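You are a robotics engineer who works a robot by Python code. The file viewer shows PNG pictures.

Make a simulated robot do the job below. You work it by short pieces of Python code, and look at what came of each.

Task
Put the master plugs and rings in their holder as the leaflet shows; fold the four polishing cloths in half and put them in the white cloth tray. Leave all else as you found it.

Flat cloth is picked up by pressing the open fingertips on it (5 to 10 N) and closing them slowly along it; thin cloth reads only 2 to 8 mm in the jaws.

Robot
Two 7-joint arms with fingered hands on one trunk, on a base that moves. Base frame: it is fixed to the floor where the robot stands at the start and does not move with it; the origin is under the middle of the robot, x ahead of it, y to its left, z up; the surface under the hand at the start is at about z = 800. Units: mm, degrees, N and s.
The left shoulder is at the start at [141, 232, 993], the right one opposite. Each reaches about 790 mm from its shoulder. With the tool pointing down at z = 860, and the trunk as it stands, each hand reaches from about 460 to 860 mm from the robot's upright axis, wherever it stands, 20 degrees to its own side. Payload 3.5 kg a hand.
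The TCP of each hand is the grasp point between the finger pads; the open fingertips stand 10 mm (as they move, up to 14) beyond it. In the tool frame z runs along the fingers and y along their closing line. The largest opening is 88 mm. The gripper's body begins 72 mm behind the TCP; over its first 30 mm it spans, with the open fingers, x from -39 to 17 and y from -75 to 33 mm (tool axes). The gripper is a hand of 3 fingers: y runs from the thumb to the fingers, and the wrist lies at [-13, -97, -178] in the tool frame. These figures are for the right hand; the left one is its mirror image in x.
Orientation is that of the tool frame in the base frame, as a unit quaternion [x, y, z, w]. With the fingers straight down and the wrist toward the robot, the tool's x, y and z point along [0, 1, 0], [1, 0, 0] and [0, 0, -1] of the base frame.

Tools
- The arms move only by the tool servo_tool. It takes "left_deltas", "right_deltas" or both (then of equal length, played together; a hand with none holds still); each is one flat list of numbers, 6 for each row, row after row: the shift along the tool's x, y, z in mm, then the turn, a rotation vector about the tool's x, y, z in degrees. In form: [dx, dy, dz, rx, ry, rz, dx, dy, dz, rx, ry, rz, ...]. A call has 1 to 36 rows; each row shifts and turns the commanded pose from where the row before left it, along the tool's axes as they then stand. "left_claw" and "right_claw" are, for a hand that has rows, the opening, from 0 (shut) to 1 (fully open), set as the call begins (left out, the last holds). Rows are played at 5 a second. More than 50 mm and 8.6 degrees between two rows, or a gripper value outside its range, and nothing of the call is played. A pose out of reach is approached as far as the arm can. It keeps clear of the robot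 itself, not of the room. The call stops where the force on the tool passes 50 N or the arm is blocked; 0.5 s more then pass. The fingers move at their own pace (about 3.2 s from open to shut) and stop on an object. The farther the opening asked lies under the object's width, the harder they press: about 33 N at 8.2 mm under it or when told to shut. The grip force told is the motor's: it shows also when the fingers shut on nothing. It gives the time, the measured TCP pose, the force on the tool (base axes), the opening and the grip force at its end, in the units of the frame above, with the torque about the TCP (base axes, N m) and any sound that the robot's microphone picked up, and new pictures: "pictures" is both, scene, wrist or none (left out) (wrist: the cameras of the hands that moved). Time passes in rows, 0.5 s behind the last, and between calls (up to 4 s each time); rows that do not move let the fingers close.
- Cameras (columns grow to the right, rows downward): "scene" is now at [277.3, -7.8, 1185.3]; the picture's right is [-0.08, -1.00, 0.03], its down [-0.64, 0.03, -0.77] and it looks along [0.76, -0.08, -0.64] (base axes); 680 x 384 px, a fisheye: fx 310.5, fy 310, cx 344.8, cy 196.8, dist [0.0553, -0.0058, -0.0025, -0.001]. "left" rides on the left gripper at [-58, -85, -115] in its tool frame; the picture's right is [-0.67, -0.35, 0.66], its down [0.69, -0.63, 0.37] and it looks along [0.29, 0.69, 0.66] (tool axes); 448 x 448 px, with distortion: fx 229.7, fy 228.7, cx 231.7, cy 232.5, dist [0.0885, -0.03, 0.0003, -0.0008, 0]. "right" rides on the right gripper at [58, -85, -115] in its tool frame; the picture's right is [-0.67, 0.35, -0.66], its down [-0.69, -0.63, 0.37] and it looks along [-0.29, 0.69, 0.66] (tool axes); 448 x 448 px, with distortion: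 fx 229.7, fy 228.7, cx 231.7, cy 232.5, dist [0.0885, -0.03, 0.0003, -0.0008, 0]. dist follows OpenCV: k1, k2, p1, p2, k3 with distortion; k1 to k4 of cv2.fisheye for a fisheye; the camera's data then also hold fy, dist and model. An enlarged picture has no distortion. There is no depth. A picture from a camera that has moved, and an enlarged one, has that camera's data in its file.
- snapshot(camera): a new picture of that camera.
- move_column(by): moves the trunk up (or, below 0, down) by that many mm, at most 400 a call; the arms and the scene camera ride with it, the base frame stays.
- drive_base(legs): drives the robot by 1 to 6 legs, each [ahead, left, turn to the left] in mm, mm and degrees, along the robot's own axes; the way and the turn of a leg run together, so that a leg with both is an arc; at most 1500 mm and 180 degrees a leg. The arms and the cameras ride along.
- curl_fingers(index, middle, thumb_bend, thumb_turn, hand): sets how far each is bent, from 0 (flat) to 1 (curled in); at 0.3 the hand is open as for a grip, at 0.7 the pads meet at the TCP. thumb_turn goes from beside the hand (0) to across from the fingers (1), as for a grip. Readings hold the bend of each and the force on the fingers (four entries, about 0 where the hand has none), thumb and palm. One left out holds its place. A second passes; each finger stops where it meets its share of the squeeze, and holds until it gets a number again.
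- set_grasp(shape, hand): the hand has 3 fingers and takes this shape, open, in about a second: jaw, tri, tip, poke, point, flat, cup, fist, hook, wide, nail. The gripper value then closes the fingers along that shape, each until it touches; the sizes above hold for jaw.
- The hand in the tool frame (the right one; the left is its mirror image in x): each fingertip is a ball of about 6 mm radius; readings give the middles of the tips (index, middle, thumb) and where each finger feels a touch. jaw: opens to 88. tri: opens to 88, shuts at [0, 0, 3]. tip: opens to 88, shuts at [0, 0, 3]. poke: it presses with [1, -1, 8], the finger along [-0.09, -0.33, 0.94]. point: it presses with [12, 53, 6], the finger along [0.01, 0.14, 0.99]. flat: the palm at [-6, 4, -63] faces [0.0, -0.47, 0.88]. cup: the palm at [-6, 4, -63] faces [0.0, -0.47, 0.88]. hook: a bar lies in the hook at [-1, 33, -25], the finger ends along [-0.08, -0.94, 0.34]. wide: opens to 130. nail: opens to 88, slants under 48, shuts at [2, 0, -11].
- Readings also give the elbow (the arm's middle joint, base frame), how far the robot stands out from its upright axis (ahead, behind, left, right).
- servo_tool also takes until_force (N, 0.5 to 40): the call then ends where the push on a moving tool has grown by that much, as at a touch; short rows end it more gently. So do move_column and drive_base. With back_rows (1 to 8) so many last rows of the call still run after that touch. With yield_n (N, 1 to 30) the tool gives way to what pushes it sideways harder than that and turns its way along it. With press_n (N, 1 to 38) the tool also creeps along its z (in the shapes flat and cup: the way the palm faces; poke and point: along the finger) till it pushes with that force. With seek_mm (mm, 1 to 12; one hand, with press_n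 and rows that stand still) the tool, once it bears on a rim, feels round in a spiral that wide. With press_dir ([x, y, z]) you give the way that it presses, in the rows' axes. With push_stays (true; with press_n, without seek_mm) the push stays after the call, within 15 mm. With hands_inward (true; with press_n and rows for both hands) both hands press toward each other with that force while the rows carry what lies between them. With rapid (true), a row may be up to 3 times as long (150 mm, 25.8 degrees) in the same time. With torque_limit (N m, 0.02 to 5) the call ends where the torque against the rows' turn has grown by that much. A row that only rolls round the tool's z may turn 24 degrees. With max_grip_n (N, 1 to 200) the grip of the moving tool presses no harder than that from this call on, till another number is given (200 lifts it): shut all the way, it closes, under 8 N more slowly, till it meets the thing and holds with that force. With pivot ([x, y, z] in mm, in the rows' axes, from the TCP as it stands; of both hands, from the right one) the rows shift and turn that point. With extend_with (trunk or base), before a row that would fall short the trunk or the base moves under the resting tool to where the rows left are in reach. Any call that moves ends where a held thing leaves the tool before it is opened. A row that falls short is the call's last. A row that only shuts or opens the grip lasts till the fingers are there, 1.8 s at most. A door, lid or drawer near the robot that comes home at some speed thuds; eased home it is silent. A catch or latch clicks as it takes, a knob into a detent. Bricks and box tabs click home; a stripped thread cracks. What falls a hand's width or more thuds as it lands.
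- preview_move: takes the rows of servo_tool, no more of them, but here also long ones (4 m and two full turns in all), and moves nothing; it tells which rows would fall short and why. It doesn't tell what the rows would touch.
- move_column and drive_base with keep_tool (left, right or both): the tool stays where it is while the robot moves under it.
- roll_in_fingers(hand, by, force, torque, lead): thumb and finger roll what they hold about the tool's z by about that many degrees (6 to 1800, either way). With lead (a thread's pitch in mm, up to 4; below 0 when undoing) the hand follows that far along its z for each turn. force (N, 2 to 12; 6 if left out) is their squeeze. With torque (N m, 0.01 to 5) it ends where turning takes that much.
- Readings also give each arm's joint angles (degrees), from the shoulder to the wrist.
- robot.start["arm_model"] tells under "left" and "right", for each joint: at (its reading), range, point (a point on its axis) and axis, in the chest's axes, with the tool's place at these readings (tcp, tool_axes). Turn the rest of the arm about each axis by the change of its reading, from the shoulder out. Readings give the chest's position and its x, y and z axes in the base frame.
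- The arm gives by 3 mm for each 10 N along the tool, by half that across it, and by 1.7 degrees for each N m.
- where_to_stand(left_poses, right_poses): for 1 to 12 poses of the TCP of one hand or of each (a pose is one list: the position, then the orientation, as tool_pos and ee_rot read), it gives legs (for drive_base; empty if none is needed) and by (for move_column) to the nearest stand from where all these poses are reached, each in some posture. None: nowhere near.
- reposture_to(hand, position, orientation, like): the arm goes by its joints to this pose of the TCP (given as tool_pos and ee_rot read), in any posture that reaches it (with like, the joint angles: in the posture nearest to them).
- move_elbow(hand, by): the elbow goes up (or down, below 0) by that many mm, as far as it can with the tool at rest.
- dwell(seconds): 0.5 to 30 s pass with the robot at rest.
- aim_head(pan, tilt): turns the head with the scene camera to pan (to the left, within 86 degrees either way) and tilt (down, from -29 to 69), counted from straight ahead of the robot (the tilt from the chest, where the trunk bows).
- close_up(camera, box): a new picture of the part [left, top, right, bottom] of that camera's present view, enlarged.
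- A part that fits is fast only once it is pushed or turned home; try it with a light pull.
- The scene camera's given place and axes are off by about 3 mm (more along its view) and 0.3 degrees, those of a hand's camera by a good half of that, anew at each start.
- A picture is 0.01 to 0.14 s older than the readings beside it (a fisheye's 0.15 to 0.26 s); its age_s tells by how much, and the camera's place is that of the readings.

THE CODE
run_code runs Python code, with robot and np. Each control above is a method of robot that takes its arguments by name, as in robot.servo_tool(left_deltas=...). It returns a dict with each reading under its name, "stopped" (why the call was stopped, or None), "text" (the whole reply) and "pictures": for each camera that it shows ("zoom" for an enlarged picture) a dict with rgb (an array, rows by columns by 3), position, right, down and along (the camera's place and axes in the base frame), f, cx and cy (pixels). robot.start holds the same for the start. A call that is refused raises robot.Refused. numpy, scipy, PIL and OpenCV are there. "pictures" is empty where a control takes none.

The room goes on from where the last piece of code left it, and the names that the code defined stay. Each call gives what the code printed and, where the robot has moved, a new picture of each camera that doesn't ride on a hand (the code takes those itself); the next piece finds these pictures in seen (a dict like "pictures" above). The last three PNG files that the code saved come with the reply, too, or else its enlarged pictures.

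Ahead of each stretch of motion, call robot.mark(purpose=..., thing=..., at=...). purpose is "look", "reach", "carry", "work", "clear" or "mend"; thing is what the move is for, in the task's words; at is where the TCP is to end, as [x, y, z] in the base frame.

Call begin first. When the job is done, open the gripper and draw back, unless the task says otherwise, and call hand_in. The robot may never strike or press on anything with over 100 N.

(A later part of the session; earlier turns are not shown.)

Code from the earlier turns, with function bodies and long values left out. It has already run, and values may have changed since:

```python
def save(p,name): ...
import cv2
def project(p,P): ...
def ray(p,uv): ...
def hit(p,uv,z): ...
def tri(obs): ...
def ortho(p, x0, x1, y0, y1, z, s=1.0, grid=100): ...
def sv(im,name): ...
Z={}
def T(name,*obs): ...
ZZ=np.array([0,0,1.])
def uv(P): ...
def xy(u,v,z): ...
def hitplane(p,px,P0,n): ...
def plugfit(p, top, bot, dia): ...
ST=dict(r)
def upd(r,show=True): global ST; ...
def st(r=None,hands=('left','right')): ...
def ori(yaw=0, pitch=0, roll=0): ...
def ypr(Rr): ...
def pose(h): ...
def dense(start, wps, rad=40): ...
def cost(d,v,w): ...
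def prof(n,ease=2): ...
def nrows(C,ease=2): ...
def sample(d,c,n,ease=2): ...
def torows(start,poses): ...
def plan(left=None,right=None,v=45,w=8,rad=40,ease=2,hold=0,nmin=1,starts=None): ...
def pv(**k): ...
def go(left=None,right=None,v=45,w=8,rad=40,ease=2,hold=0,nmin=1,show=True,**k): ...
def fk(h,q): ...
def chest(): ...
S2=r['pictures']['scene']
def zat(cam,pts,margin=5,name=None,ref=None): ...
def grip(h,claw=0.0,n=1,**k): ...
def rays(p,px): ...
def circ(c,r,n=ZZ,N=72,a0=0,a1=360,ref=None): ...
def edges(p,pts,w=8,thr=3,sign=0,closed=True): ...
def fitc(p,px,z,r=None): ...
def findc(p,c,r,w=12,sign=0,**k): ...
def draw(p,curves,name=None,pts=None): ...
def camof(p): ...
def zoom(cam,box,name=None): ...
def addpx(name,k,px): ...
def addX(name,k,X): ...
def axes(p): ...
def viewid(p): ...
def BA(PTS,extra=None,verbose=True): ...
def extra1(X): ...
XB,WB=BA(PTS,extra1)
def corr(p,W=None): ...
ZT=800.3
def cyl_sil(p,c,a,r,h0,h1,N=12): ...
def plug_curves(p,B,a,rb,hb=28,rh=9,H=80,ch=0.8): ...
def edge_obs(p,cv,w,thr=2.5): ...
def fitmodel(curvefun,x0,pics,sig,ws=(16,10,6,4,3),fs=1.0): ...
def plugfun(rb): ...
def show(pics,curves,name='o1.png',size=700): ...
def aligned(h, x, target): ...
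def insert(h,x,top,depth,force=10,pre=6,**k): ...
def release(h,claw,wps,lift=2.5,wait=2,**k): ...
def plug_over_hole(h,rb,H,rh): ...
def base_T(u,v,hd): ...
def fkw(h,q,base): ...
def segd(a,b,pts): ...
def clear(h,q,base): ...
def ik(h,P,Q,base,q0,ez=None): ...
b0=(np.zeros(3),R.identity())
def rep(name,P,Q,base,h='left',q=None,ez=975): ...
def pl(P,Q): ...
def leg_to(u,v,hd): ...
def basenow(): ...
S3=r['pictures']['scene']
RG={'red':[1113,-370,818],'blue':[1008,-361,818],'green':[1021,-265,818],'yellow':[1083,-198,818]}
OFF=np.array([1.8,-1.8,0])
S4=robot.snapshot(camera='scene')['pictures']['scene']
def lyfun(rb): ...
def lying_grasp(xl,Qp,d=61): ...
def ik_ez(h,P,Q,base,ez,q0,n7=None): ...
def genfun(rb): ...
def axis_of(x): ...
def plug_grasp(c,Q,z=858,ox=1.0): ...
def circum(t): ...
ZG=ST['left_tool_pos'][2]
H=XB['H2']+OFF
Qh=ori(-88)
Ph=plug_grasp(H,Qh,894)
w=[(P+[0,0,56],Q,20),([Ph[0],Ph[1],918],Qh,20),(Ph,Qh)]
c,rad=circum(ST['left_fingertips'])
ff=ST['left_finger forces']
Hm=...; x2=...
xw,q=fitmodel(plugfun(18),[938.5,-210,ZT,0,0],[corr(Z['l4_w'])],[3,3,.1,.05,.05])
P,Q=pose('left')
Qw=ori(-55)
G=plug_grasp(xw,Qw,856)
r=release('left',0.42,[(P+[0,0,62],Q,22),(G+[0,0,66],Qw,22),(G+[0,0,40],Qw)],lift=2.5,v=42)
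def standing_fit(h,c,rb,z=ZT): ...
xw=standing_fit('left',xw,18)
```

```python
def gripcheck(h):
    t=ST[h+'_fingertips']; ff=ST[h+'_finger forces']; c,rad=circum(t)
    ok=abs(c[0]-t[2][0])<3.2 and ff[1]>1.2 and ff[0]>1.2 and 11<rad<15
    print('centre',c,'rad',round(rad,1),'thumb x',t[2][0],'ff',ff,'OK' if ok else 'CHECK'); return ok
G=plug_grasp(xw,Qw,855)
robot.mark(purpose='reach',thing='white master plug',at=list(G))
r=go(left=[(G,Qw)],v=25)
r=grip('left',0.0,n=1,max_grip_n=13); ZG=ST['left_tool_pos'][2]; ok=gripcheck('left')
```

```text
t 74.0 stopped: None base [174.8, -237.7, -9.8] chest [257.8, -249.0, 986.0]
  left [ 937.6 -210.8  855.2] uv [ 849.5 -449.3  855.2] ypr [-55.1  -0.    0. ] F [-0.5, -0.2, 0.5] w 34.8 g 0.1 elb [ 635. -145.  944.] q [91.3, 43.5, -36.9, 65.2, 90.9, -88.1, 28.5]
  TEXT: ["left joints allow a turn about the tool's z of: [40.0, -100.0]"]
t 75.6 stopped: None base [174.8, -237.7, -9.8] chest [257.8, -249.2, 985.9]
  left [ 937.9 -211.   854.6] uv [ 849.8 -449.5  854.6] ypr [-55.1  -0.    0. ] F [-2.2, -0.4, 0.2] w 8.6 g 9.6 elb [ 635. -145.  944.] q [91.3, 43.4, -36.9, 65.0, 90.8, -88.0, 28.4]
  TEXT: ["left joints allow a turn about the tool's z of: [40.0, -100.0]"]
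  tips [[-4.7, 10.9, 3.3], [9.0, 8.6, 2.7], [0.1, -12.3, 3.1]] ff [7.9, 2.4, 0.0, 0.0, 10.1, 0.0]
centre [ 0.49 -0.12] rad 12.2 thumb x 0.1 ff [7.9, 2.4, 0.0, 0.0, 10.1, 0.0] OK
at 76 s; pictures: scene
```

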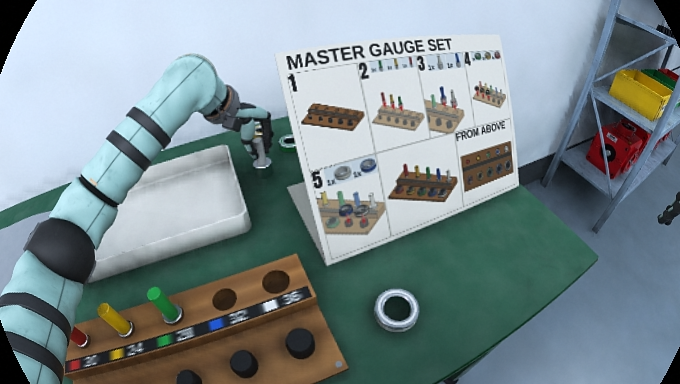

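```python
P,Q=pose('left'); OFF=np.array([1.2,-1.4,0])
H=XB['H4']+OFF; Qh=ori(-75); Ph=plug_grasp(H,Qh,894)
robot.mark(purpose='carry',thing='white master plug',at=list(Ph-[0,0,32]))
w=[(P+[0,0,62],Q,18),(xy(760,-385,917),ori(-65),40),([Ph[0],Ph[1],915],Qh,18),(Ph,Qh)]
t=robot.preview_move(**plan(left=w+[(Ph-[0,0,35],Qh)]))['text']; print(t)
r=go(left=w,v=30,ease=3,hold=2); gripcheck('left')
x1,x2,Hm=plug_over_hole('left',18,H,18.5); print('expected z',ST['left_tool_pos'][2]-ZG+ZT)
```

```text
every row is in reach
left fingertips at the last pose, as now bent (base frame): [[669.0, -245.0, 856.0], [681.0, -237.0, 857.0], [662.0, -222.0, 857.0]]
t 79.4 stopped: None base [174.8, -237.7, -9.8] chest [257.3, -248.7, 986.4]
  left [ 668.1 -233.2  894.7] uv [ 583.6 -400.2  894.7] ypr [-74.6  -0.3  -0.2] F [-1.4, -0.2, -2.2] w 6.4 g 12.5 elb [629. -47. 957.] q [84.5, 61.3, -35.0, 128.0, 109.7, -99.3, 62.7]
  TEXT: ["left joints allow a turn about the tool's z of: [80.0, -130.0]"]
centre [ 0.49 -0.12] rad 12.2 thumb x 0.1 ff [11.5, 5.7, 0.1, 0.1, 12.7, 0.0] OK
hand only [ 669.33 -231.18  839.34    0.22   -1.98] (126, 106)
hole [ 668.93 -232.73] (40, 40)
hole [ 668.19 -232.74] (40, 39)
both [ 669.04 -231.15  839.94    0.29   -1.81] (271, 223) off [0.11 1.58 9.65]
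expected z 840.4
at 79 s; pictures: scene, o1.png
```

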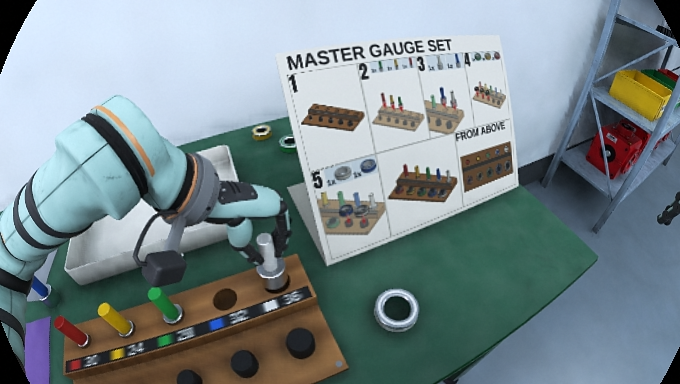

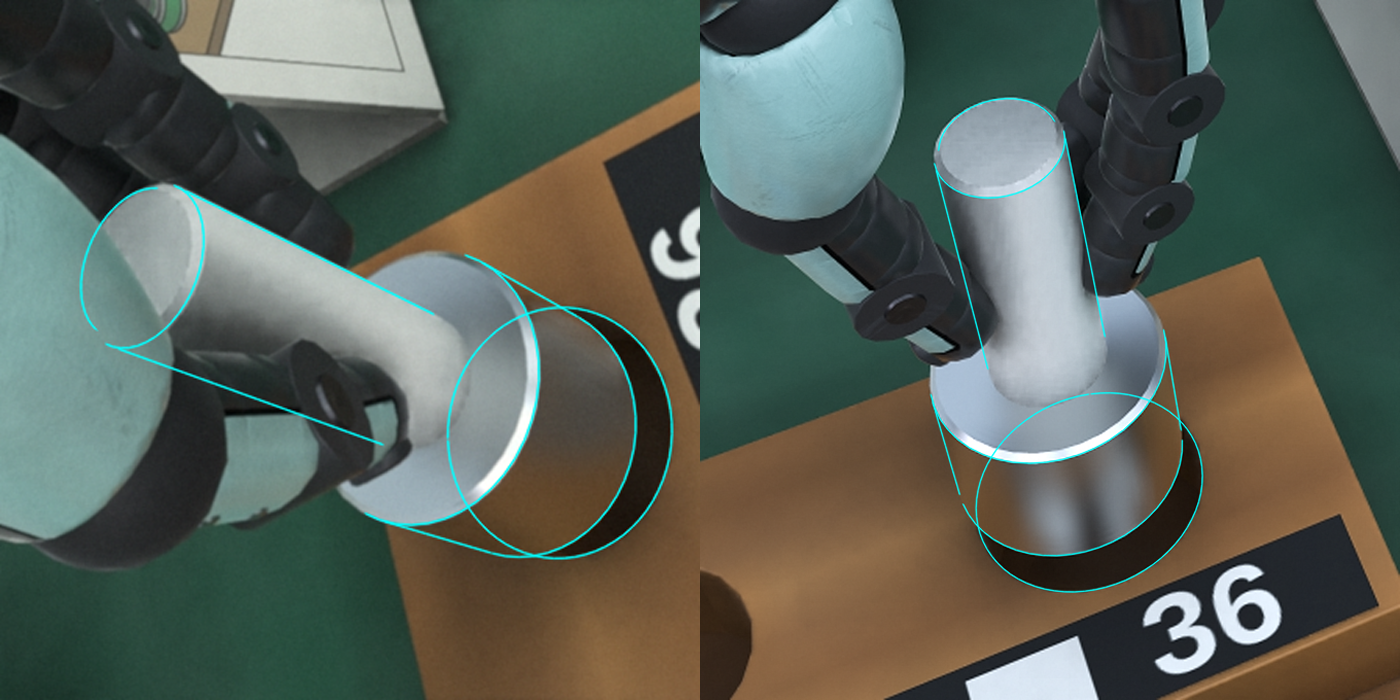

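```python
r=upd(robot.move_elbow(hand='left',by=55),False); st(r,['left'])
x1,x2,Hm=plug_over_hole('left',18,H,18.5)
if np.linalg.norm(x2[:2]-Hm[:2])<4:
    r=insert('left',x2,Hm,24,pre=4,force=8)
    Z['a']=zat('scene',[Hm,Hm+[0,0,70]],30,'z1.png')
```

```text
t 80.2 stopped: None base [174.8, -237.8, -9.9] chest [257.3, -248.9, 985.7]
  left [ 667.8 -233.3  894.8] uv [ 583.3 -400.2  894.8] ypr [-74.6  -0.4  -0. ] F [-0.7, -0.7, -4.0] w 6.4 g 13.1 elb [ 624.  -27. 1010.] q [95.3, 69.9, -49.5, 128.6, 107.8, -84.0, 58.4]
hand only [ 668.71 -231.41  839.42    0.54   -1.83] (124, 108)
hole [ 668.85 -232.8 ] (40, 40)
hole [ 667.92 -232.84] (40, 39)
both [ 668.96 -231.24  839.73    0.08   -1.93] (269, 204) off [0.11 1.56 9.44]
t 82.3 stopped: None base [174.8, -237.7, -9.8] chest [257.3, -248.7, 985.8]
  left [ 667.6 -233.2  863. ] uv [ 583.1 -400.1  863. ] ypr [-75.    1.7  -0.9] F [-0.7, 0.3, 1.0] w 6.4 g 13.4 elb [621. -18. 986.] q [88.4, 69.9, -49.0, 130.8, 100.0, -79.0, 56.8]
  TEXT: ["left joints allow a turn about the tool's z of: [90.0, -130.0]"]
aim xy [ 667.6  -233.01] depth reached 22.39611069745706
at 82 s; pictures: scene, o1.png, z1.png
```

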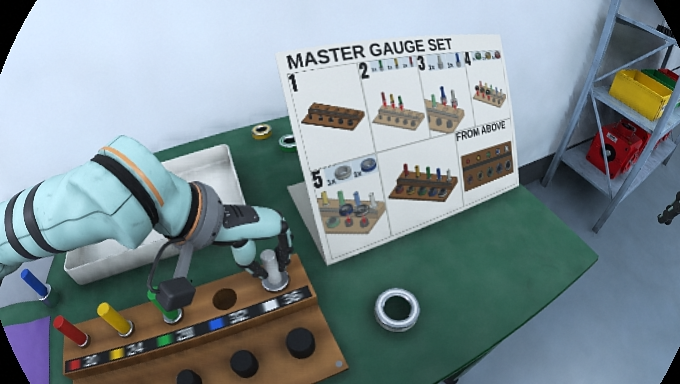

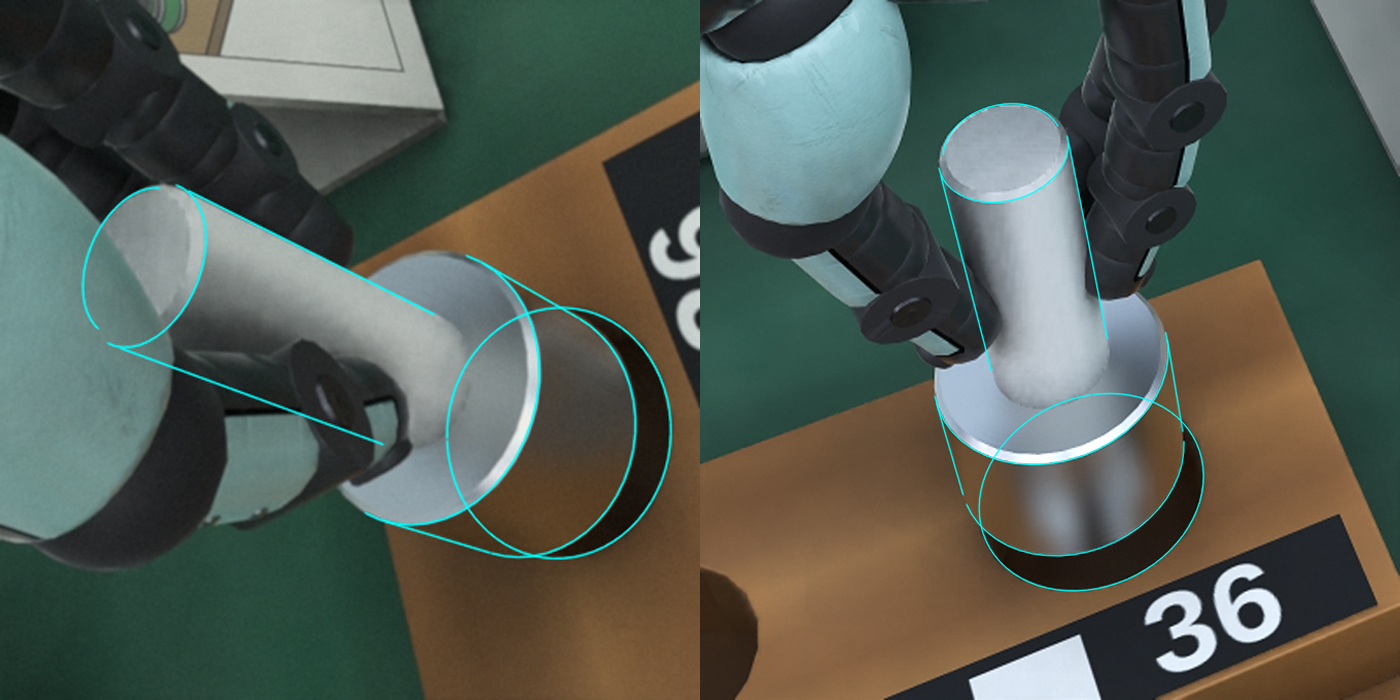

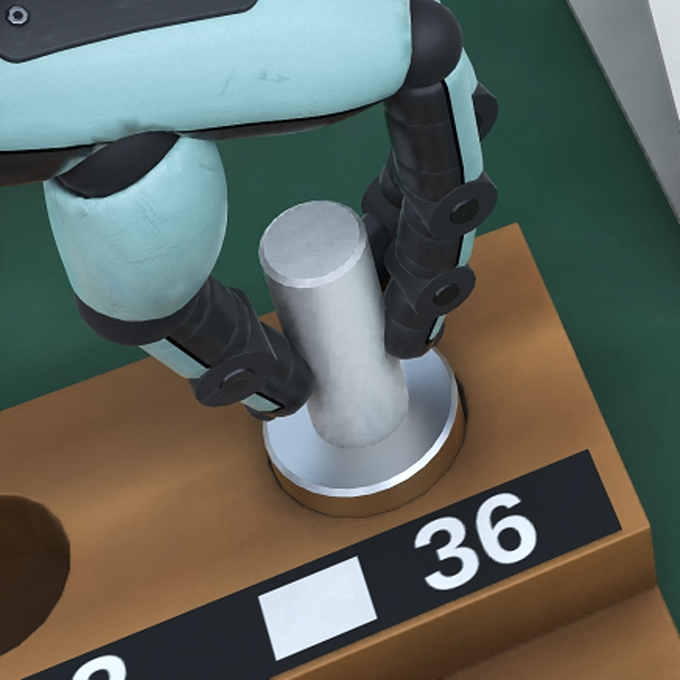

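```python
P,Q=pose('left'); Qw=ori(-45); G=plug_grasp(XB['blueT']+OFF,Qw,855)
w=[(P+[0,0,64],Q,22),(G+[0,0,70],Qw,22),(G+[0,0,41],Qw)]
t=robot.preview_move(**plan(left=w+[(G,Qw)]))['text']; print(t)
assert t.startswith('every')
robot.mark(purpose='clear',thing='white master plug',at=list(P+[0,0,64]))
r=release('left',0.42,w,lift=2,v=42)
xw=standing_fit('left',XB['blueT']+OFF,16)
G=plug_grasp(xw,Qw,855,ox=1.3)
robot.mark(purpose='reach',thing='blue master plug',at=list(G))
r=go(left=[(G,Qw)],v=25)
r=grip('left',0.0,n=1,max_grip_n=13); ZG=ST['left_tool_pos'][2]; ok=gripcheck('left')
```

```text
every row is in reach
left fingertips at the last pose, as now bent (base frame): [[682.0, 161.0, 850.0], [688.0, 174.0, 851.0], [664.0, 177.0, 851.0]]
t 86.8 stopped: None base [174.8, -237.7, -9.8] chest [256.0, -247.7, 986.8]
  left [675.3 170.2 897.1] uv [696.3 -12.8 897.1] ypr [-44.8  -0.    0. ] F [0.1, -0.3, -0.4] w 37.2 g 0.0 elb [ 363.  152. 1114.] q [88.8, 138.3, -77.6, 115.5, 145.8, -54.1, -15.7]
  TEXT: ["left joints allow a turn about the tool's z of: [40.0, -140.0]"]
[676.5  173.03 800.3   -0.     0.01] (158, 132)
t 88.0 stopped: None base [174.8, -237.7, -9.8] chest [256.1, -247.6, 986.8]
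  left [675.9 171.6 854.4] uv [697.2 -11.6 854.4] ypr [-44.8  -0.    0. ] F [-0.6, -1.0, 1.0] w 37.2 g 0.0 elb [ 371.  154. 1110.] q [88.3, 136.5, -84.6, 117.1, 141.9, -45.5, -20.8]
  TEXT: ["left joints allow a turn about the tool's z of: [50.0, -30.0]"]
t 89.9 stopped: None base [174.8, -237.7, -9.8] chest [255.9, -247.7, 986.8]
  left [675.6 171.6 854.8] uv [697.  -11.5 854.8] ypr [-44.8  -0.    0. ] F [-1.7, -0.6, 1.3] w 11.8 g 8.9 elb [ 371.  154. 1110.] q [88.3, 136.6, -84.6, 117.2, 141.9, -45.5, -20.8]
  TEXT: ["left joints allow a turn about the tool's z of: [50.0, -30.0]"]
  tips [[-4.7, 10.8, 3.3], [10.2, 10.3, 3.6], [0.5, -13.1, 2.6]] ff [4.3, 2.8, 0.1, 0.1, 7.6, 0.0]
centre [ 2.39 -0.17] rad 13.1 thumb x 0.5 ff [4.3, 2.8, 0.1, 0.1, 7.6, 0.0] OK
at 90 s; pictures: scene, o1.png
```

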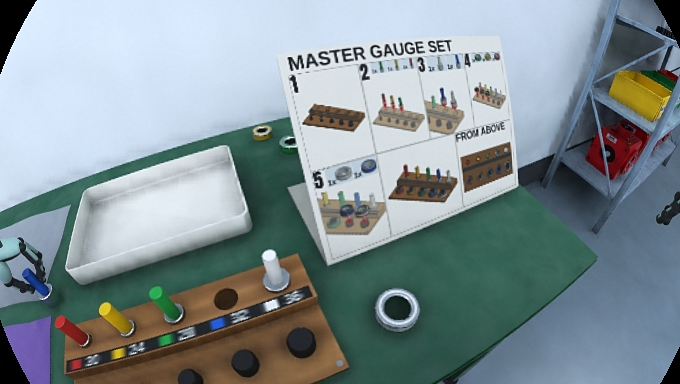

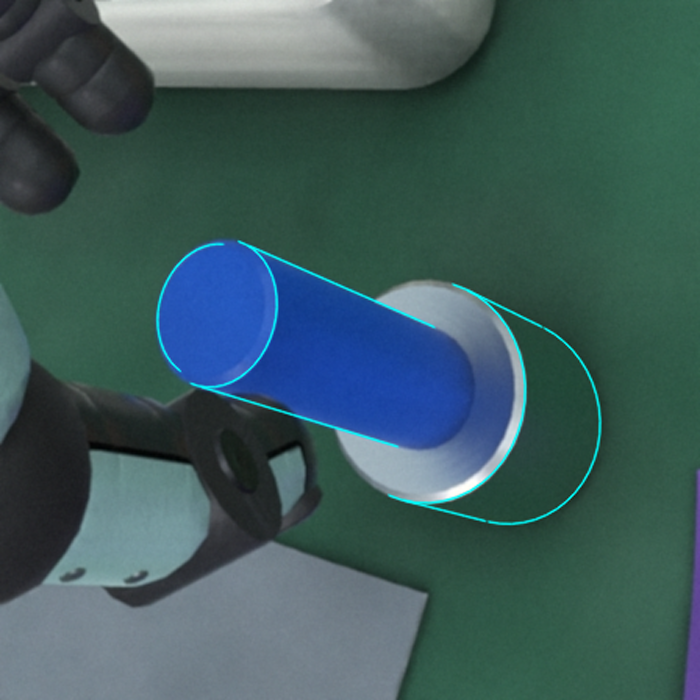

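```python
P,Q=pose('left')
H=XB['H3']+OFF; Qh=ori(-75); Ph=plug_grasp(H,Qh,894)
robot.mark(purpose='carry',thing='blue master plug',at=list(Ph-[0,0,32]))
w=[(P+[0,0,64],Q,20),(xy(655,-315,919),ori(-70),35),([Ph[0],Ph[1],917],Qh,15),(Ph,Qh)]
t=robot.preview_move(**plan(left=w+[(Ph-[0,0,35],Qh)]))['text']; print(t); assert t.startswith('every')
r=go(left=w,v=32,ease=3,hold=2); gripcheck('left')
x1,x2,Hm=plug_over_hole('left',16,H,16.5); print('expected z',ST['left_tool_pos'][2]-ZG+ZT)
```

```text
every row is in reach
left fingertips at the last pose, as now bent (base frame): [[650.0, -175.0, 856.0], [663.0, -168.0, 856.0], [642.0, -152.0, 857.0]]
t 93.8 stopped: None base [174.8, -237.7, -9.8] chest [256.8, -248.4, 986.8]
  left [ 647.9 -164.2  893.7] uv [ 582.2 -328.3  893.7] ypr [-75.1  -0.2   0.1] F [-1.2, 0.3, -2.1] w 11.3 g 13.0 elb [ 577.   55. 1041.] q [91.4, 88.9, -48.8, 136.7, 113.2, -71.7, 45.6]
  TEXT: ["left joints allow a turn about the tool's z of: [70.0, -80.0]"]
centre [2.42 0.32] rad 12.5 thumb x 0.3 ff [6.8, 4.5, 0.0, 0.0, 10.7, 0.0] OK
hand only [ 650.54 -163.37  838.66    0.35   -0.79] (123, 105)
hole [ 649.75 -163.39] (40, 40)
hole [ 649.06 -163.59] (40, 39)
both [ 649.78 -162.85  840.64   -0.11   -0.62] (267, 203) off [ 0.03  0.54 10.35]
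expected z 839.2
at 94 s; pictures: scene, o1.png
```

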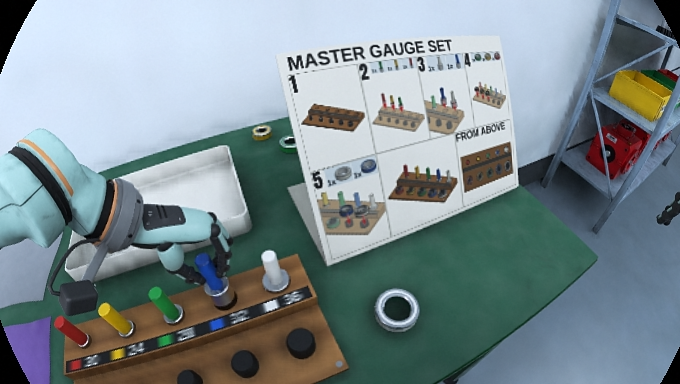

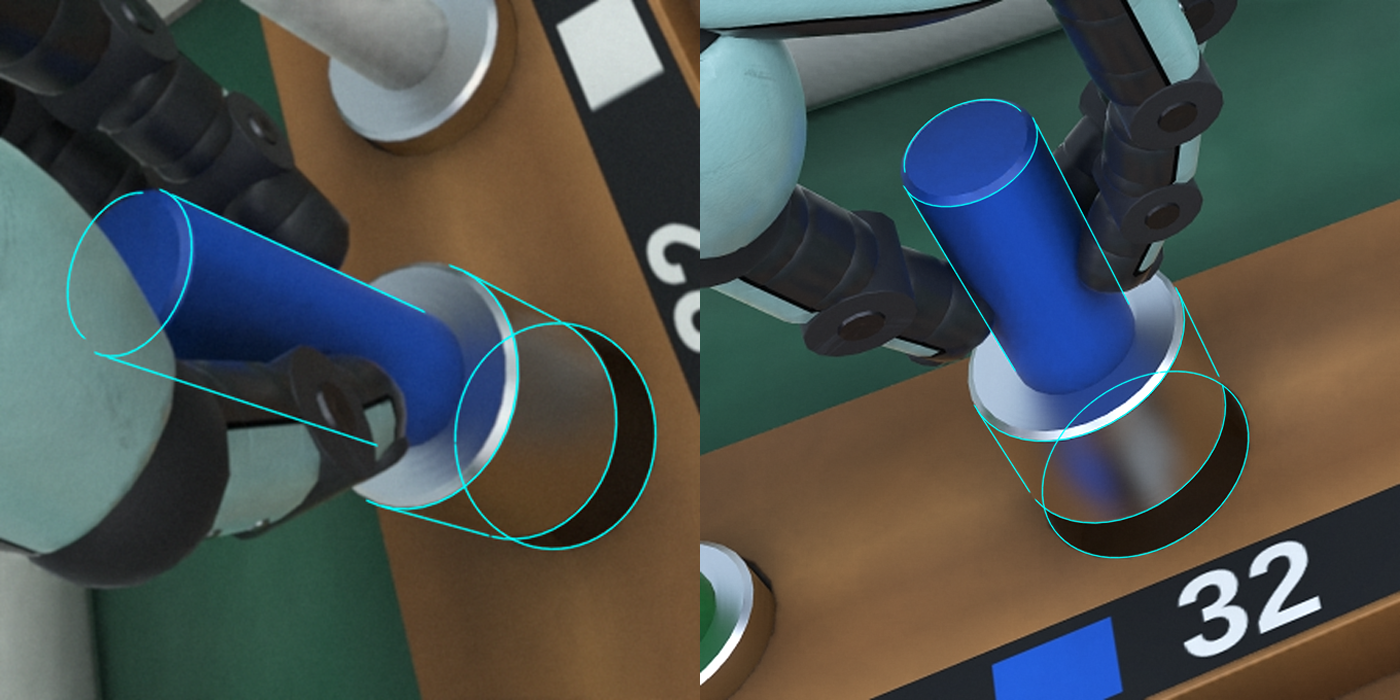

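```python
x=(x1+2*x2)/3
r=insert('left',x,Hm,24,pre=4,force=8)
Z['a']=zat('scene',[Hm,Hm+[0,0,70]],40,'z1.png')
# rings seen from above the green plug
def ringfun(ro,ri,h=18):
    def f(p,x):
        c=np.array(x[:3]); _,d=cyl_sil(p,c,ZZ,ro,0,1)
        return [circ(c-ZZ*1,ro,ZZ,30,-85,85,d),circ(c,ro-1,ZZ,30,100,260,d),circ(c-ZZ*(h-1),ro,ZZ,30,-70,70,d),circ(c-ZZ*1.5,ri,ZZ,30,100,260,d),circ(c,ri+1.5,ZZ,30,-70,70,d)]
    return f
ims=[]
for n,ri in(('red',10),('yellow',12),('green',14),('blue',16)):
    p=corr(Z['l4_'+n]); c=np.array(RG[n],float)
    ims.append(draw(p,ringfun(ri+12,ri)(p,c)))
sv(np.vstack([np.hstack(ims[:2]),np.hstack(ims[2:])]),'o1.png')
```

```text
t 95.9 stopped: None base [174.8, -237.7, -9.8] chest [256.4, -248.3, 987.0]
  left [ 648.1 -164.2  862.1] uv [ 582.4 -328.4  862.1] ypr [-75.1   0.5  -0.3] F [-0.9, 0.9, 2.8] w 11.4 g 13.2 elb [ 577.   59. 1027.] q [85.8, 88.5, -49.9, 138.4, 105.3, -66.9, 45.2]
  TEXT: ["left joints allow a turn about the tool's z of: [80.0, -20.0]"]
aim xy [ 647.57 -163.93] depth reached 21.913526164261953
at 96 s; pictures: scene, z1.png, o1.png
```

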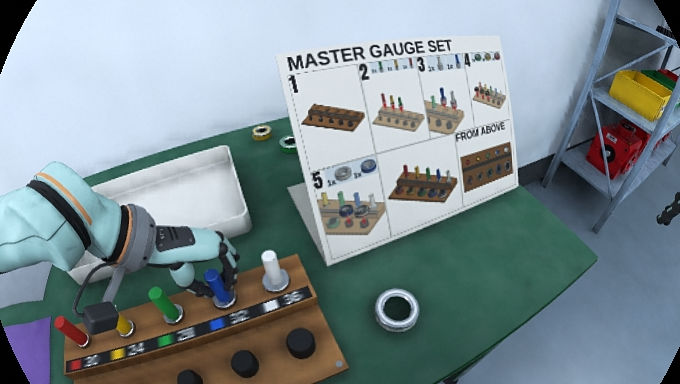

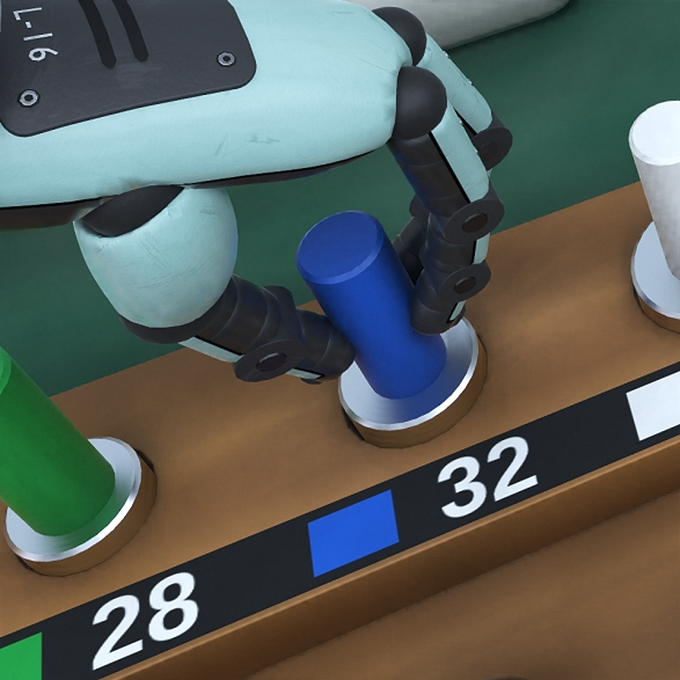

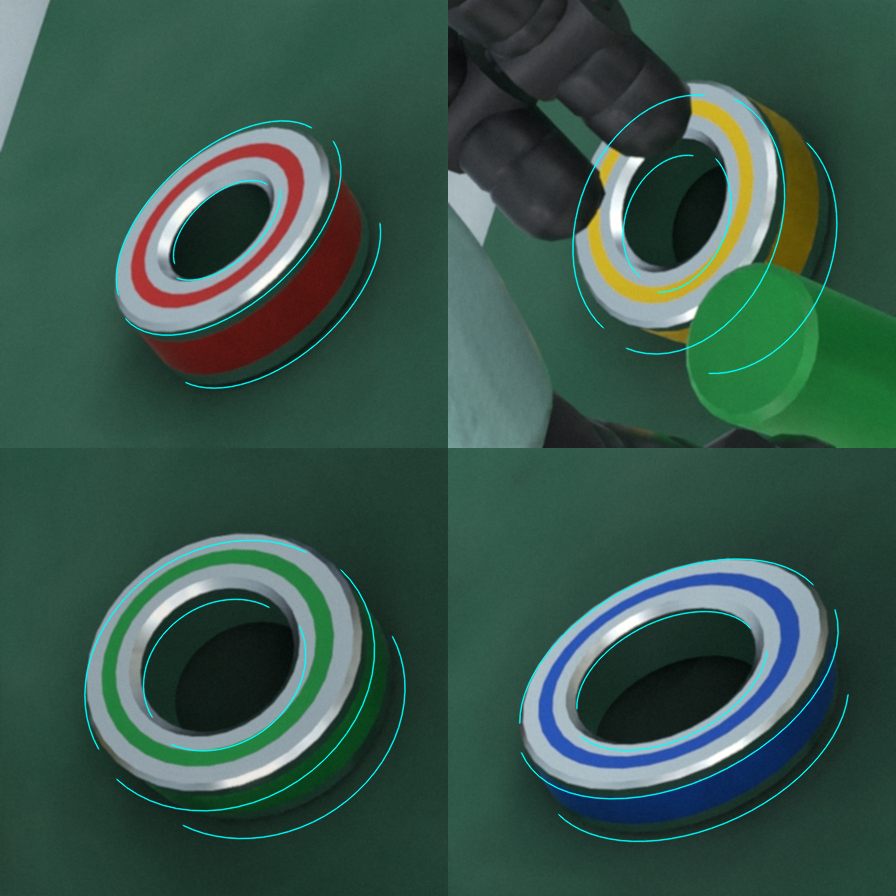

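```python
def ringfree(p,x):
    c=np.array([x[0],x[1],818.3]); ro,ri,s1,s2,h=x[2:7]; _,d=cyl_sil(p,c,ZZ,ro,0,1)
    return [circ(c,s1,N=48),circ(c,s2,N=48),circ(c-ZZ*1,ro,ZZ,24,-85,85,d),circ(c-ZZ*(h-1),ro,ZZ,24,-70,70,d),circ(c-ZZ*1.5,ri,ZZ,24,100,260,d)]
ims=[]; RC={}
for n,ri,px in(('red',10,(219,225)),('yellow',12,(222,200)),('green',14,(219,210)),('blue',16,(222,219))):
    p=corr(Z['l4_'+n]); c=hit(p,px,818.3)
    x,q=fitmodel(ringfree,[c[0],c[1],ri+11,ri,ri+4.2,ri+6.8,18],[p],[2,2,1,1,1,1,2],ws=(6,5,4,3)); print(n,x,q,uv([x[0],x[1],0])); RC[n]=np.array([x[0],x[1],818.3])
    ims.append(draw(p,ringfree(p,x)))
sv(np.vstack([np.hstack(ims[:2]),np.hstack(ims[2:])]),'o1.png')
# pegs from the first stand
for i,obs in enumerate([[('h1',(270,395)),('rh',(68,265)),('s2_h1',(209,385))],[('h1',(503,326)),('rh',(264,369)),('s2_h1',(412,337))],[('h2',(85,413)),('rh2',(51,200)),('s2_h1',(603,290))],[('h2',(278,359)),('rh2',(179,267)),('s2_h2',(307,356))],[('h2',(453,309)),('rh2',(287,324)),('s2_h2',(473,318))]]):
    X,e=tri([(corr(Z[k],WB),px) for k,px in obs]); print(i,uv(X),np.round(e,1),[np.round(uv(hit(corr(Z[k],WB),px,832)),1)[:2] for k,px in obs])
p=corr(Z['h1'],WB); print('block front',uv(hit(p,(102,306),830.3)),'plate',uv(hit(p,(112,347),808.3)),uv(hit(p,(168,638),808.3)),uv(hit(p,(173,649),800.3)))
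save(Z['l2_peg'],'z2.png')
```

```text
red [1113.65 -369.42   20.97    9.82   14.     16.83   17.9 ] (167, 167) [ 977.83 -648.49    0.  ]
yellow [1085.23 -200.6    22.95   11.8    16.01   18.8    17.82] (133, 122) [ 994.67 -478.12    0.  ]
green [1022.72 -266.87   24.93   13.8    17.95   20.81   17.82] (162, 159) [ 916.97 -525.68    0.  ]
blue [1007.39 -362.63   26.92   16.38   21.33   21.41   17.12] (157, 67) [ 877.07 -614.07    0.  ]
0 [ 494.76 -111.73  830.71] [0.1 0.4 0.2] [array([ 494.1, -111.6]), array([ 493.6, -112.2]), array([ 494.2, -111.6])]
1 [ 494.82 -182.71  831.57] [0.3 0.4 0.3] [array([ 494.9, -182.8]), array([ 494.1, -182.8]), array([ 494.7, -182.4])]
2 [ 493.84 -253.16  834.41] [1.  1.4 0.7] [array([ 496.6, -254.7]), array([ 493.6, -253.8]), array([ 496., -254.])]
3 [ 493.44 -322.74  835.58] [0.6 0.9 0.8] [array([ 496.3, -325.9]), array([ 494.5, -324.2]), array([ 496.4, -324.7])]
4 [ 492.65 -391.72  837.19] [0.2 0.5 0.3] [array([ 496.3, -396.4]), array([ 495.1, -394.9]), array([ 496.4, -396.4])]
block front [541.23 -71.06 830.3 ] plate [541.98 -71.16 808.3 ] [446.67 -71.53 808.3 ] [447.23 -72.07 800.3 ]
at 96 s; pictures: o1.png, z2.png
```

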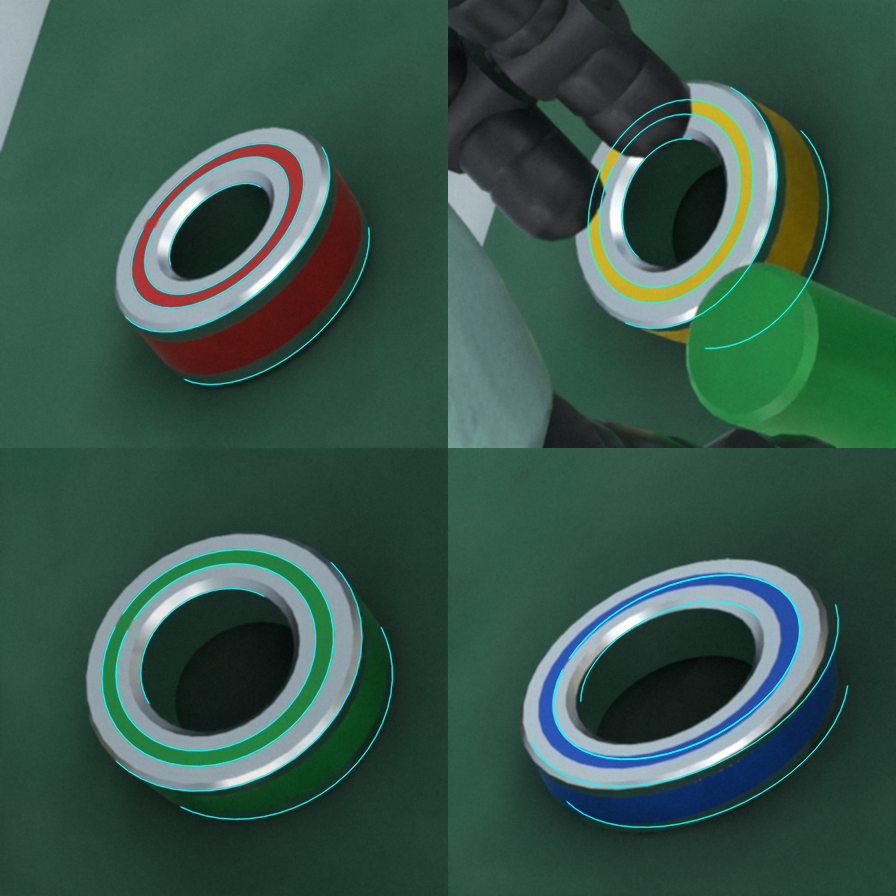

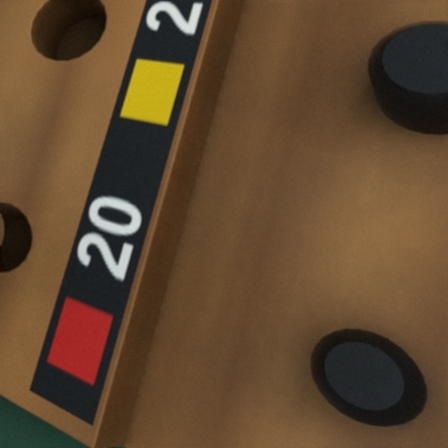

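```python
qn=np.array([100,45,-50,50,90,-75,25.])
RC['blue']=np.array([1008.2,-361.5,818.3])
for B_ in[(128,-300,-48),(128,-350,-50),(128,-400,-52)]:
    base=base_T(*B_); print(B_,np.round(uv(fkw('left',qn,base)[2][1])))
    for n in('green','yellow','red','blue'):
        for yw,pt,rl in((-45,0,0),(-60,0,0),(-75,0,0)):
            rep('%s %d'%(n,yw),RC[n]-[0,0,6],ori(yw,pt,rl),base,q=qn,ez=1000)
```

```text
(128, -300, -48) [ 396. -248.  989.]
green -45  err   0.0 q [ 83.  81. -60.  75.  98. -63.  38.] elb [ 695. -206.  998.] clr [216.  73.  73.  79. 123.]
green -60  err   0.0 q [ 83.  81. -60.  69. 112. -61.  12.] elb [ 696. -209.  996.] clr [213.  94.  96.  86. 123.]
green -75  err   0.0 q [ 85.  78. -61.  60. 128. -67. -12.] elb [ 697. -224.  993.] clr [199. 109. 120. 102. 123.]
yellow -45 err   0.0 q [ 87.  77. -62.  49. 112. -62.  12.] elb [ 698. -231.  993.] clr [192. 133. 154. 147. 201.]
yellow -60 err   0.0 q [ 88.  72. -60.  36. 127. -69. -14.] elb [ 698. -256.  988.] clr [168. 137. 180. 161. 201.]
yellow -75 err   7.8 q [ 93.  61. -45.  11. 126. -86. -36.] elb [ 691. -314.  990.] clr [111. 105. 189. 175. 195.]
red -45    err  17.4 q [102.  43. -55.  11.  96. -62.   8.] elb [ 653. -407.  990.] clr [ 32. -20. 108. 112. 171.]
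red -60    err  28.2 q [101.  45. -51.  11. 105. -66. -12.] elb [ 658. -398.  989.] clr [ 37.  -7. 118. 110. 163.]
red -75    err  43.9 q [ 99.  46. -43.  11. 109. -72. -27.] elb [ 662. -391.  989.] clr [ 42.   4. 126. 108. 151.]
blue -45   err   0.0 q [ 93.  70. -67.  72.  92. -66.  50.] elb [ 697. -271.  997.] clr [153.  13.  35.  44.  84.]
blue -60   err   0.0 q [ 92.  70. -67.  68. 104. -61.  25.] elb [ 697. -269.  996.] clr [154.  30.  55.  51.  84.]
blue -75   err   0.0 q [ 93.  69. -66.  60. 120. -64.  -1.] elb [ 696. -279.  993.] clr [145.  44.  77.  64.  84.]
(128, -350, -50) [ 397. -308.  989.]
green -45  err   0.0 q [ 66.  91. -46.  82. 100. -61.  35.] elb [ 685. -213. 1001.] clr [203.  71.  73.  79. 123.]
green -60  err   0.0 q [ 67.  90. -46.  76. 115. -60.   9.] elb [ 686. -217. 1000.] clr [200.  91.  96.  86. 123.]
green -75  err   0.0 q [ 71.  88. -50.  67. 131. -66. -15.] elb [ 690. -231.  996.] clr [188. 106. 120. 102. 123.]
yellow -45 err   0.0 q [ 71.  86. -48.  57. 113. -63.  10.] elb [ 692. -239.  990.] clr [180. 130. 154. 147. 201.]
yellow -60 err   0.0 q [ 75.  82. -48.  45. 127. -70. -14.] elb [ 696. -259.  984.] clr [162. 136. 180. 161. 201.]
yellow -75 err   0.0 q [ 84.  71. -41.  21. 131. -89. -35.] elb [ 700. -319.  981.] clr [104. 103. 196. 181. 201.]
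red -45    err   0.0 q [ 96.  60. -67.  32. 108. -63.  15.] elb [ 687. -393.  990.] clr [ 32.   0. 123. 127. 183.]
red -60    err   4.1 q [ 98.  52. -49.  11. 109. -71. -15.] elb [ 672. -434.  991.] clr [  1. -26. 140. 131. 180.]
red -75    err  21.3 q [ 98.  53. -51.  11. 122. -77. -30.] elb [ 675. -426.  990.] clr [  5. -16. 146. 127. 168.]
blue -45   err   0.0 q [ 82.  82. -59.  84.  92. -66.  50.] elb [ 698. -271.  999.] clr [153.  13.  35.  44.  84.]
blue -60   err   0.0 q [ 82.  82. -58.  79. 105. -61.  24.] elb [ 697. -269.  998.] clr [154.  30.  55.  51.  84.]
blue -75   err   0.0 q [ 83.  81. -59.  71. 120. -63.  -1.] elb [ 698. -278.  995.] clr [146.  45.  77.  64.  84.]
(128, -400, -52) [ 399. -367.  989.]
green -45  err   0.0 q [ 32.  97. -13.  85. 104. -60.  29.] elb [ 668. -227. 1003.] clr [186.  68.  73.  79. 123.]
green -60  err   0.0 q [ 36.  96. -18.  79. 120. -60.   3.] elb [ 671. -232. 1002.] clr [181.  87.  96.  86. 123.]
green -75  err   0.0 q [ 47.  95. -28.  71. 136. -67. -20.] elb [ 677. -247. 1000.] clr [169. 100. 120. 102. 123.]
yellow -45 err   0.0 q [ 54.  94. -36.  60. 121. -60.   3.] elb [ 681. -257. 1000.] clr [160. 120. 154. 147. 201.]
yellow -60 err   0.0 q [ 62.  91. -43.  49. 137. -69. -20.] elb [ 688. -277.  995.] clr [142. 123. 180. 161. 201.]
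yellow -75 err   0.0 q [ 73.  83. -46.  29. 145. -87. -37.] elb [ 698. -324.  985.] clr [ 99.  99. 196. 181. 201.]
red -45    err   0.0 q [ 88.  76. -64.  51. 108. -61.  20.] elb [ 701. -377.  995.] clr [ 47.  14. 123. 127. 183.]
red -60    err   0.0 q [ 89.  72. -62.  40. 123. -66.  -7.] elb [ 700. -394.  990.] clr [ 30.  11. 144. 135. 183.]
red -75    err   3.0 q [ 94.  60. -45.  11. 123. -83. -33.] elb [ 687. -459.  990.] clr [-26. -40. 165. 144. 181.]
blue -45   err   0.0 q [ 64.  92. -42.  91.  94. -64.  48.] elb [ 687. -276. 1002.] clr [145.   9.  35.  44.  84.]
blue -60   err   0.0 q [ 63.  92. -42.  86. 108. -60.  21.] elb [ 687. -275. 1002.] clr [145.  26.  55.  51.  84.]
blue -75   err   0.0 q [ 66.  91. -45.  79. 124. -62.  -4.] elb [ 690. -284.  999.] clr [137.  40.  77.  64.  84.]
at 96 s; pictures: none, as the robot has not moved
```

```python
def overlay_arm(p,h,q,base,radii=(40,40,40,40,40,40),name='o1.png',sc=2):
    P,M,pts=fkw(h,q,base); im=cv2.resize(p['rgb'],None,fx=sc,fy=sc,interpolation=cv2.INTER_CUBIC)
    cs=[pts[1]*.4+pts[3]*.6,pts[3],pts[3]*.6+pts[5]*.4,pts[3]*.3+pts[5]*.7,pts[5],pts[6]]
    for c,rr in zip(cs,radii):
        n=c-p['position']; qv=project(p,circ(c,rr,n,40,0,359))*sc
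        cv2.polylines(im,[qv.astype(np.int32)],True,(255,0,0),1)
    sv(im,name)
overlay_arm(S2,'left',[85.7, 67.2, -35.2, 97.7, 98.1, -104.7, 72.2],b0,name='o1.png')
overlay_arm(S3,'left',[88.3, 67.6, -31.2, 105.8, 109.8, -109.3, 68.2],base_T(*basenow()),name='o2.png')
# leaflet edge in this stand
p=corr(dict(S4,cam='scene')); b1=hit(p,(328,265),ZT); print(uv(b1)); print(uv(hitplane(p,(277,57),b1,xy(np.cos(np.radians(30)),0,-np.sin(np.radians(30))))))
save(Z['l3_st'],'z1.png')
```

```text
[ 601.5  -479.64  800.3 ]
[ 751.72 -479.58 1060.49]
at 96 s; pictures: o1.png, o2.png, z1.png
```

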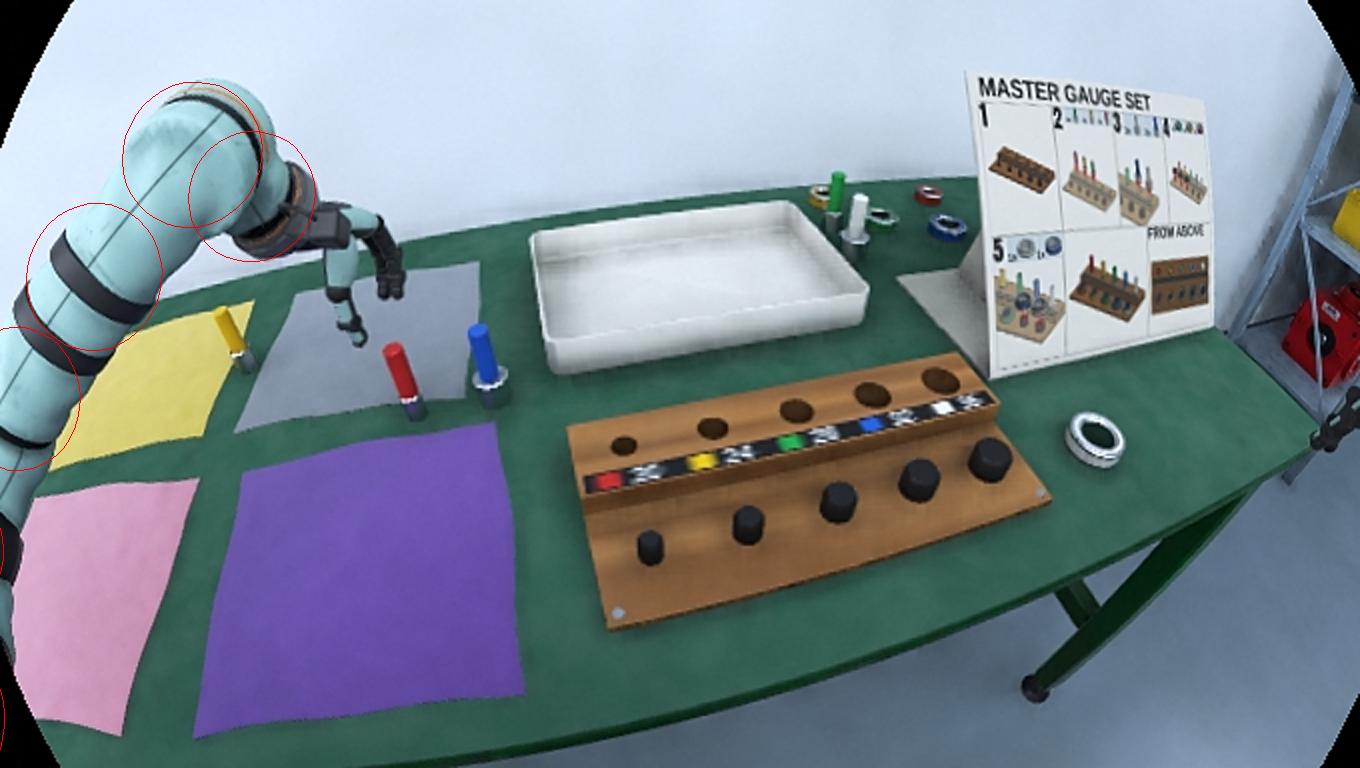

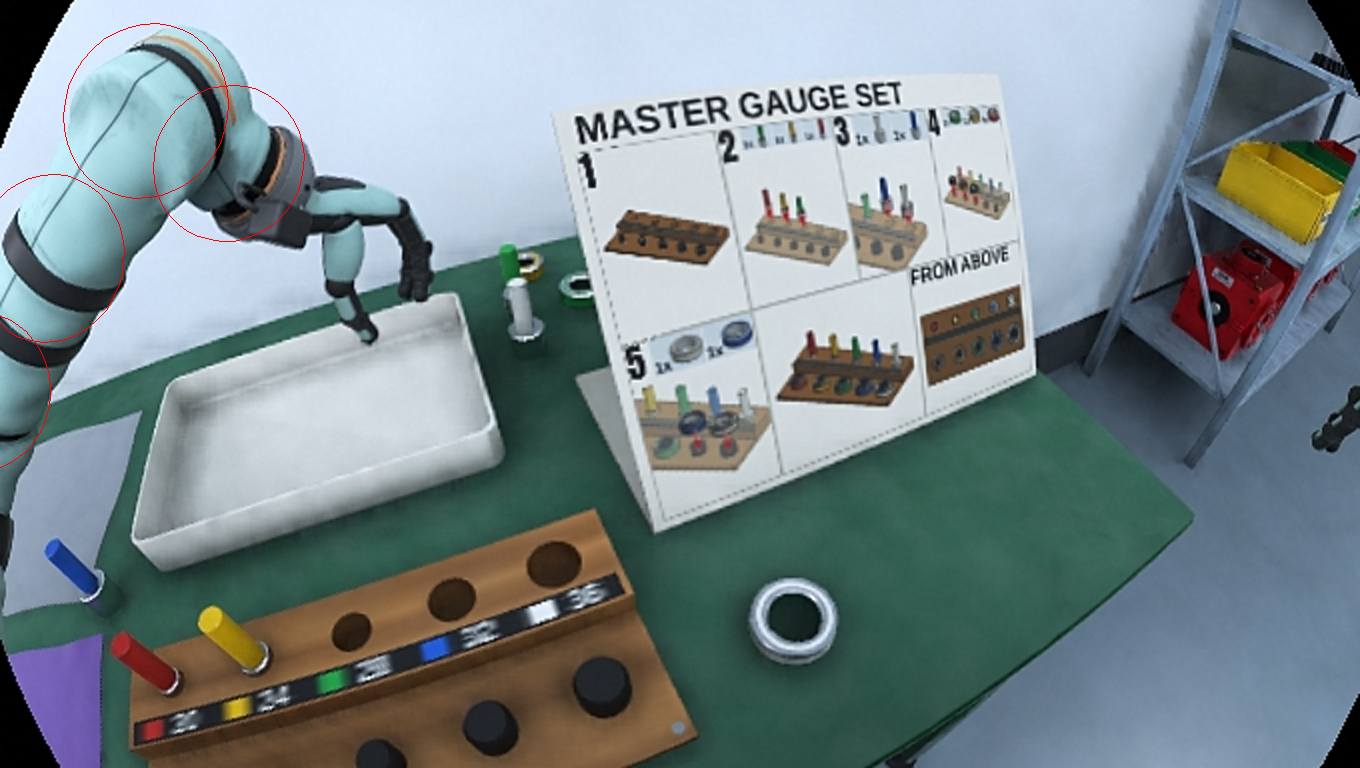

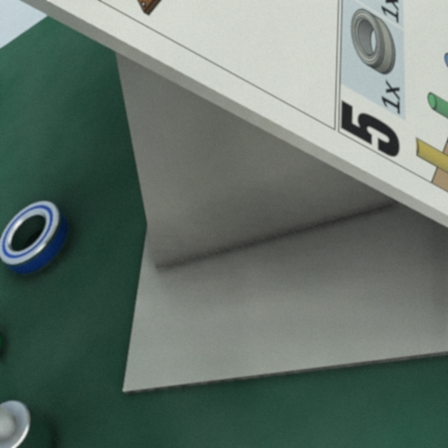

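```python
def pre_drive(Pt,Qt,B_to):
    b1,R1=base_T(*B_to); b0_,R0_=base_T(*basenow()); Rr=R0_*R1.inv()
    return b0_+Rr.apply(np.asarray(Pt)-b1),Rr*Qt
def ring_grasp(c,Q,z,h='left'): return np.array([c[0],c[1],z])-Q.apply([1.5 if h=='left' else -1.5,0,0])
B1=(114,-290,-41); base=base_T(*B1)
for z in(812,855): rep('green',ring_grasp(RC['green'],ori(-50),z),ori(-50),base,q=qn,ez=1000)
Pp,Qp_=pre_drive(xy(840,-400,895),ori(-55),B1); print(uv(Pp),ypr(Qp_))
P,Q=pose('left')
w=[(P+[0,0,58],Q,22),(Pp,Qp_)]
t=robot.preview_move(**plan(left=w))['text']; print(t); assert t.startswith('every')
robot.mark(purpose='clear',thing='blue master plug',at=list(Pp))
r=release('left',0.42,[(P+[0,0,58],Q,20),(xy(690,-290,922),ori(-60),40),(Pp,Qp_)],lift=2,v=42)
robot.mark(purpose='reach',thing='green master ring',at=list(xy(840,-400,895)))
r=upd(robot.drive_base(legs=[leg_to(*B1)])); print(basenow())
```

```text
green      err   0.0 q [ 96.  65. -69.  58. 104. -62.  24.] elb [ 675. -221.  995.] clr [204.  76.  79.  79. 122.]
green      err   0.0 q [ 95.  64. -58.  57. 102. -72.  26.] elb [ 675. -225.  997.] clr [200.  61.  63.  72. 130.]
[ 834.6  -180.83  895.  ] [-39.  -0.   0.]
every row is in reach
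left fingertips at the last pose, as now bent (base frame): [[860.0, 36.0, 890.0], [866.0, 50.0, 890.0], [843.0, 50.0, 891.0]]
t 99.2 stopped: None base [174.8, -237.7, -9.8] chest [256.9, -247.9, 986.8]
  left [853.   44.4 894. ] uv [ 834.8 -180.8  894. ] ypr [-39.2  -0.2  -0.3] F [-0.8, -0.7, -0.8] w 36.5 g 0.0 elb [ 554.   84. 1037.] q [81.7, 95.1, -50.0, 94.7, 114.0, -70.6, 29.5]
  TEXT: ["left joints allow a turn about the tool's z of: [80.0, -100.0]"]
t 100.6 stopped: None base [189.5, -249.0, -25.5] chest [261.9, -281.4, 986.8]
  left [ 915.  -161.8  894.2] uv [ 840.6 -396.   894.2] ypr [-54.9  -0.1  -0.2] F [-1.4, -1.2, 0.0] w 36.5 g 0.1 elb [ 641.  -65. 1037.] q [81.7, 95.1, -50.0, 94.8, 114.0, -70.6, 29.6]
  right [ 376.  -779.   981.6] uv [ 158.6 -850.3  981.6] ypr [-50.7   0.2   0.2] F [0.6, 0.2, -1.1] w 87.8 g 0.1 elb [-177. -715. 1057.] q [124.4, 134.8, -72.5, 134.6, -110.0, 95.1, -168.6]
(np.float64(117.6), np.float64(-290.0), -40.7)
at 101 s; pictures: scene
```

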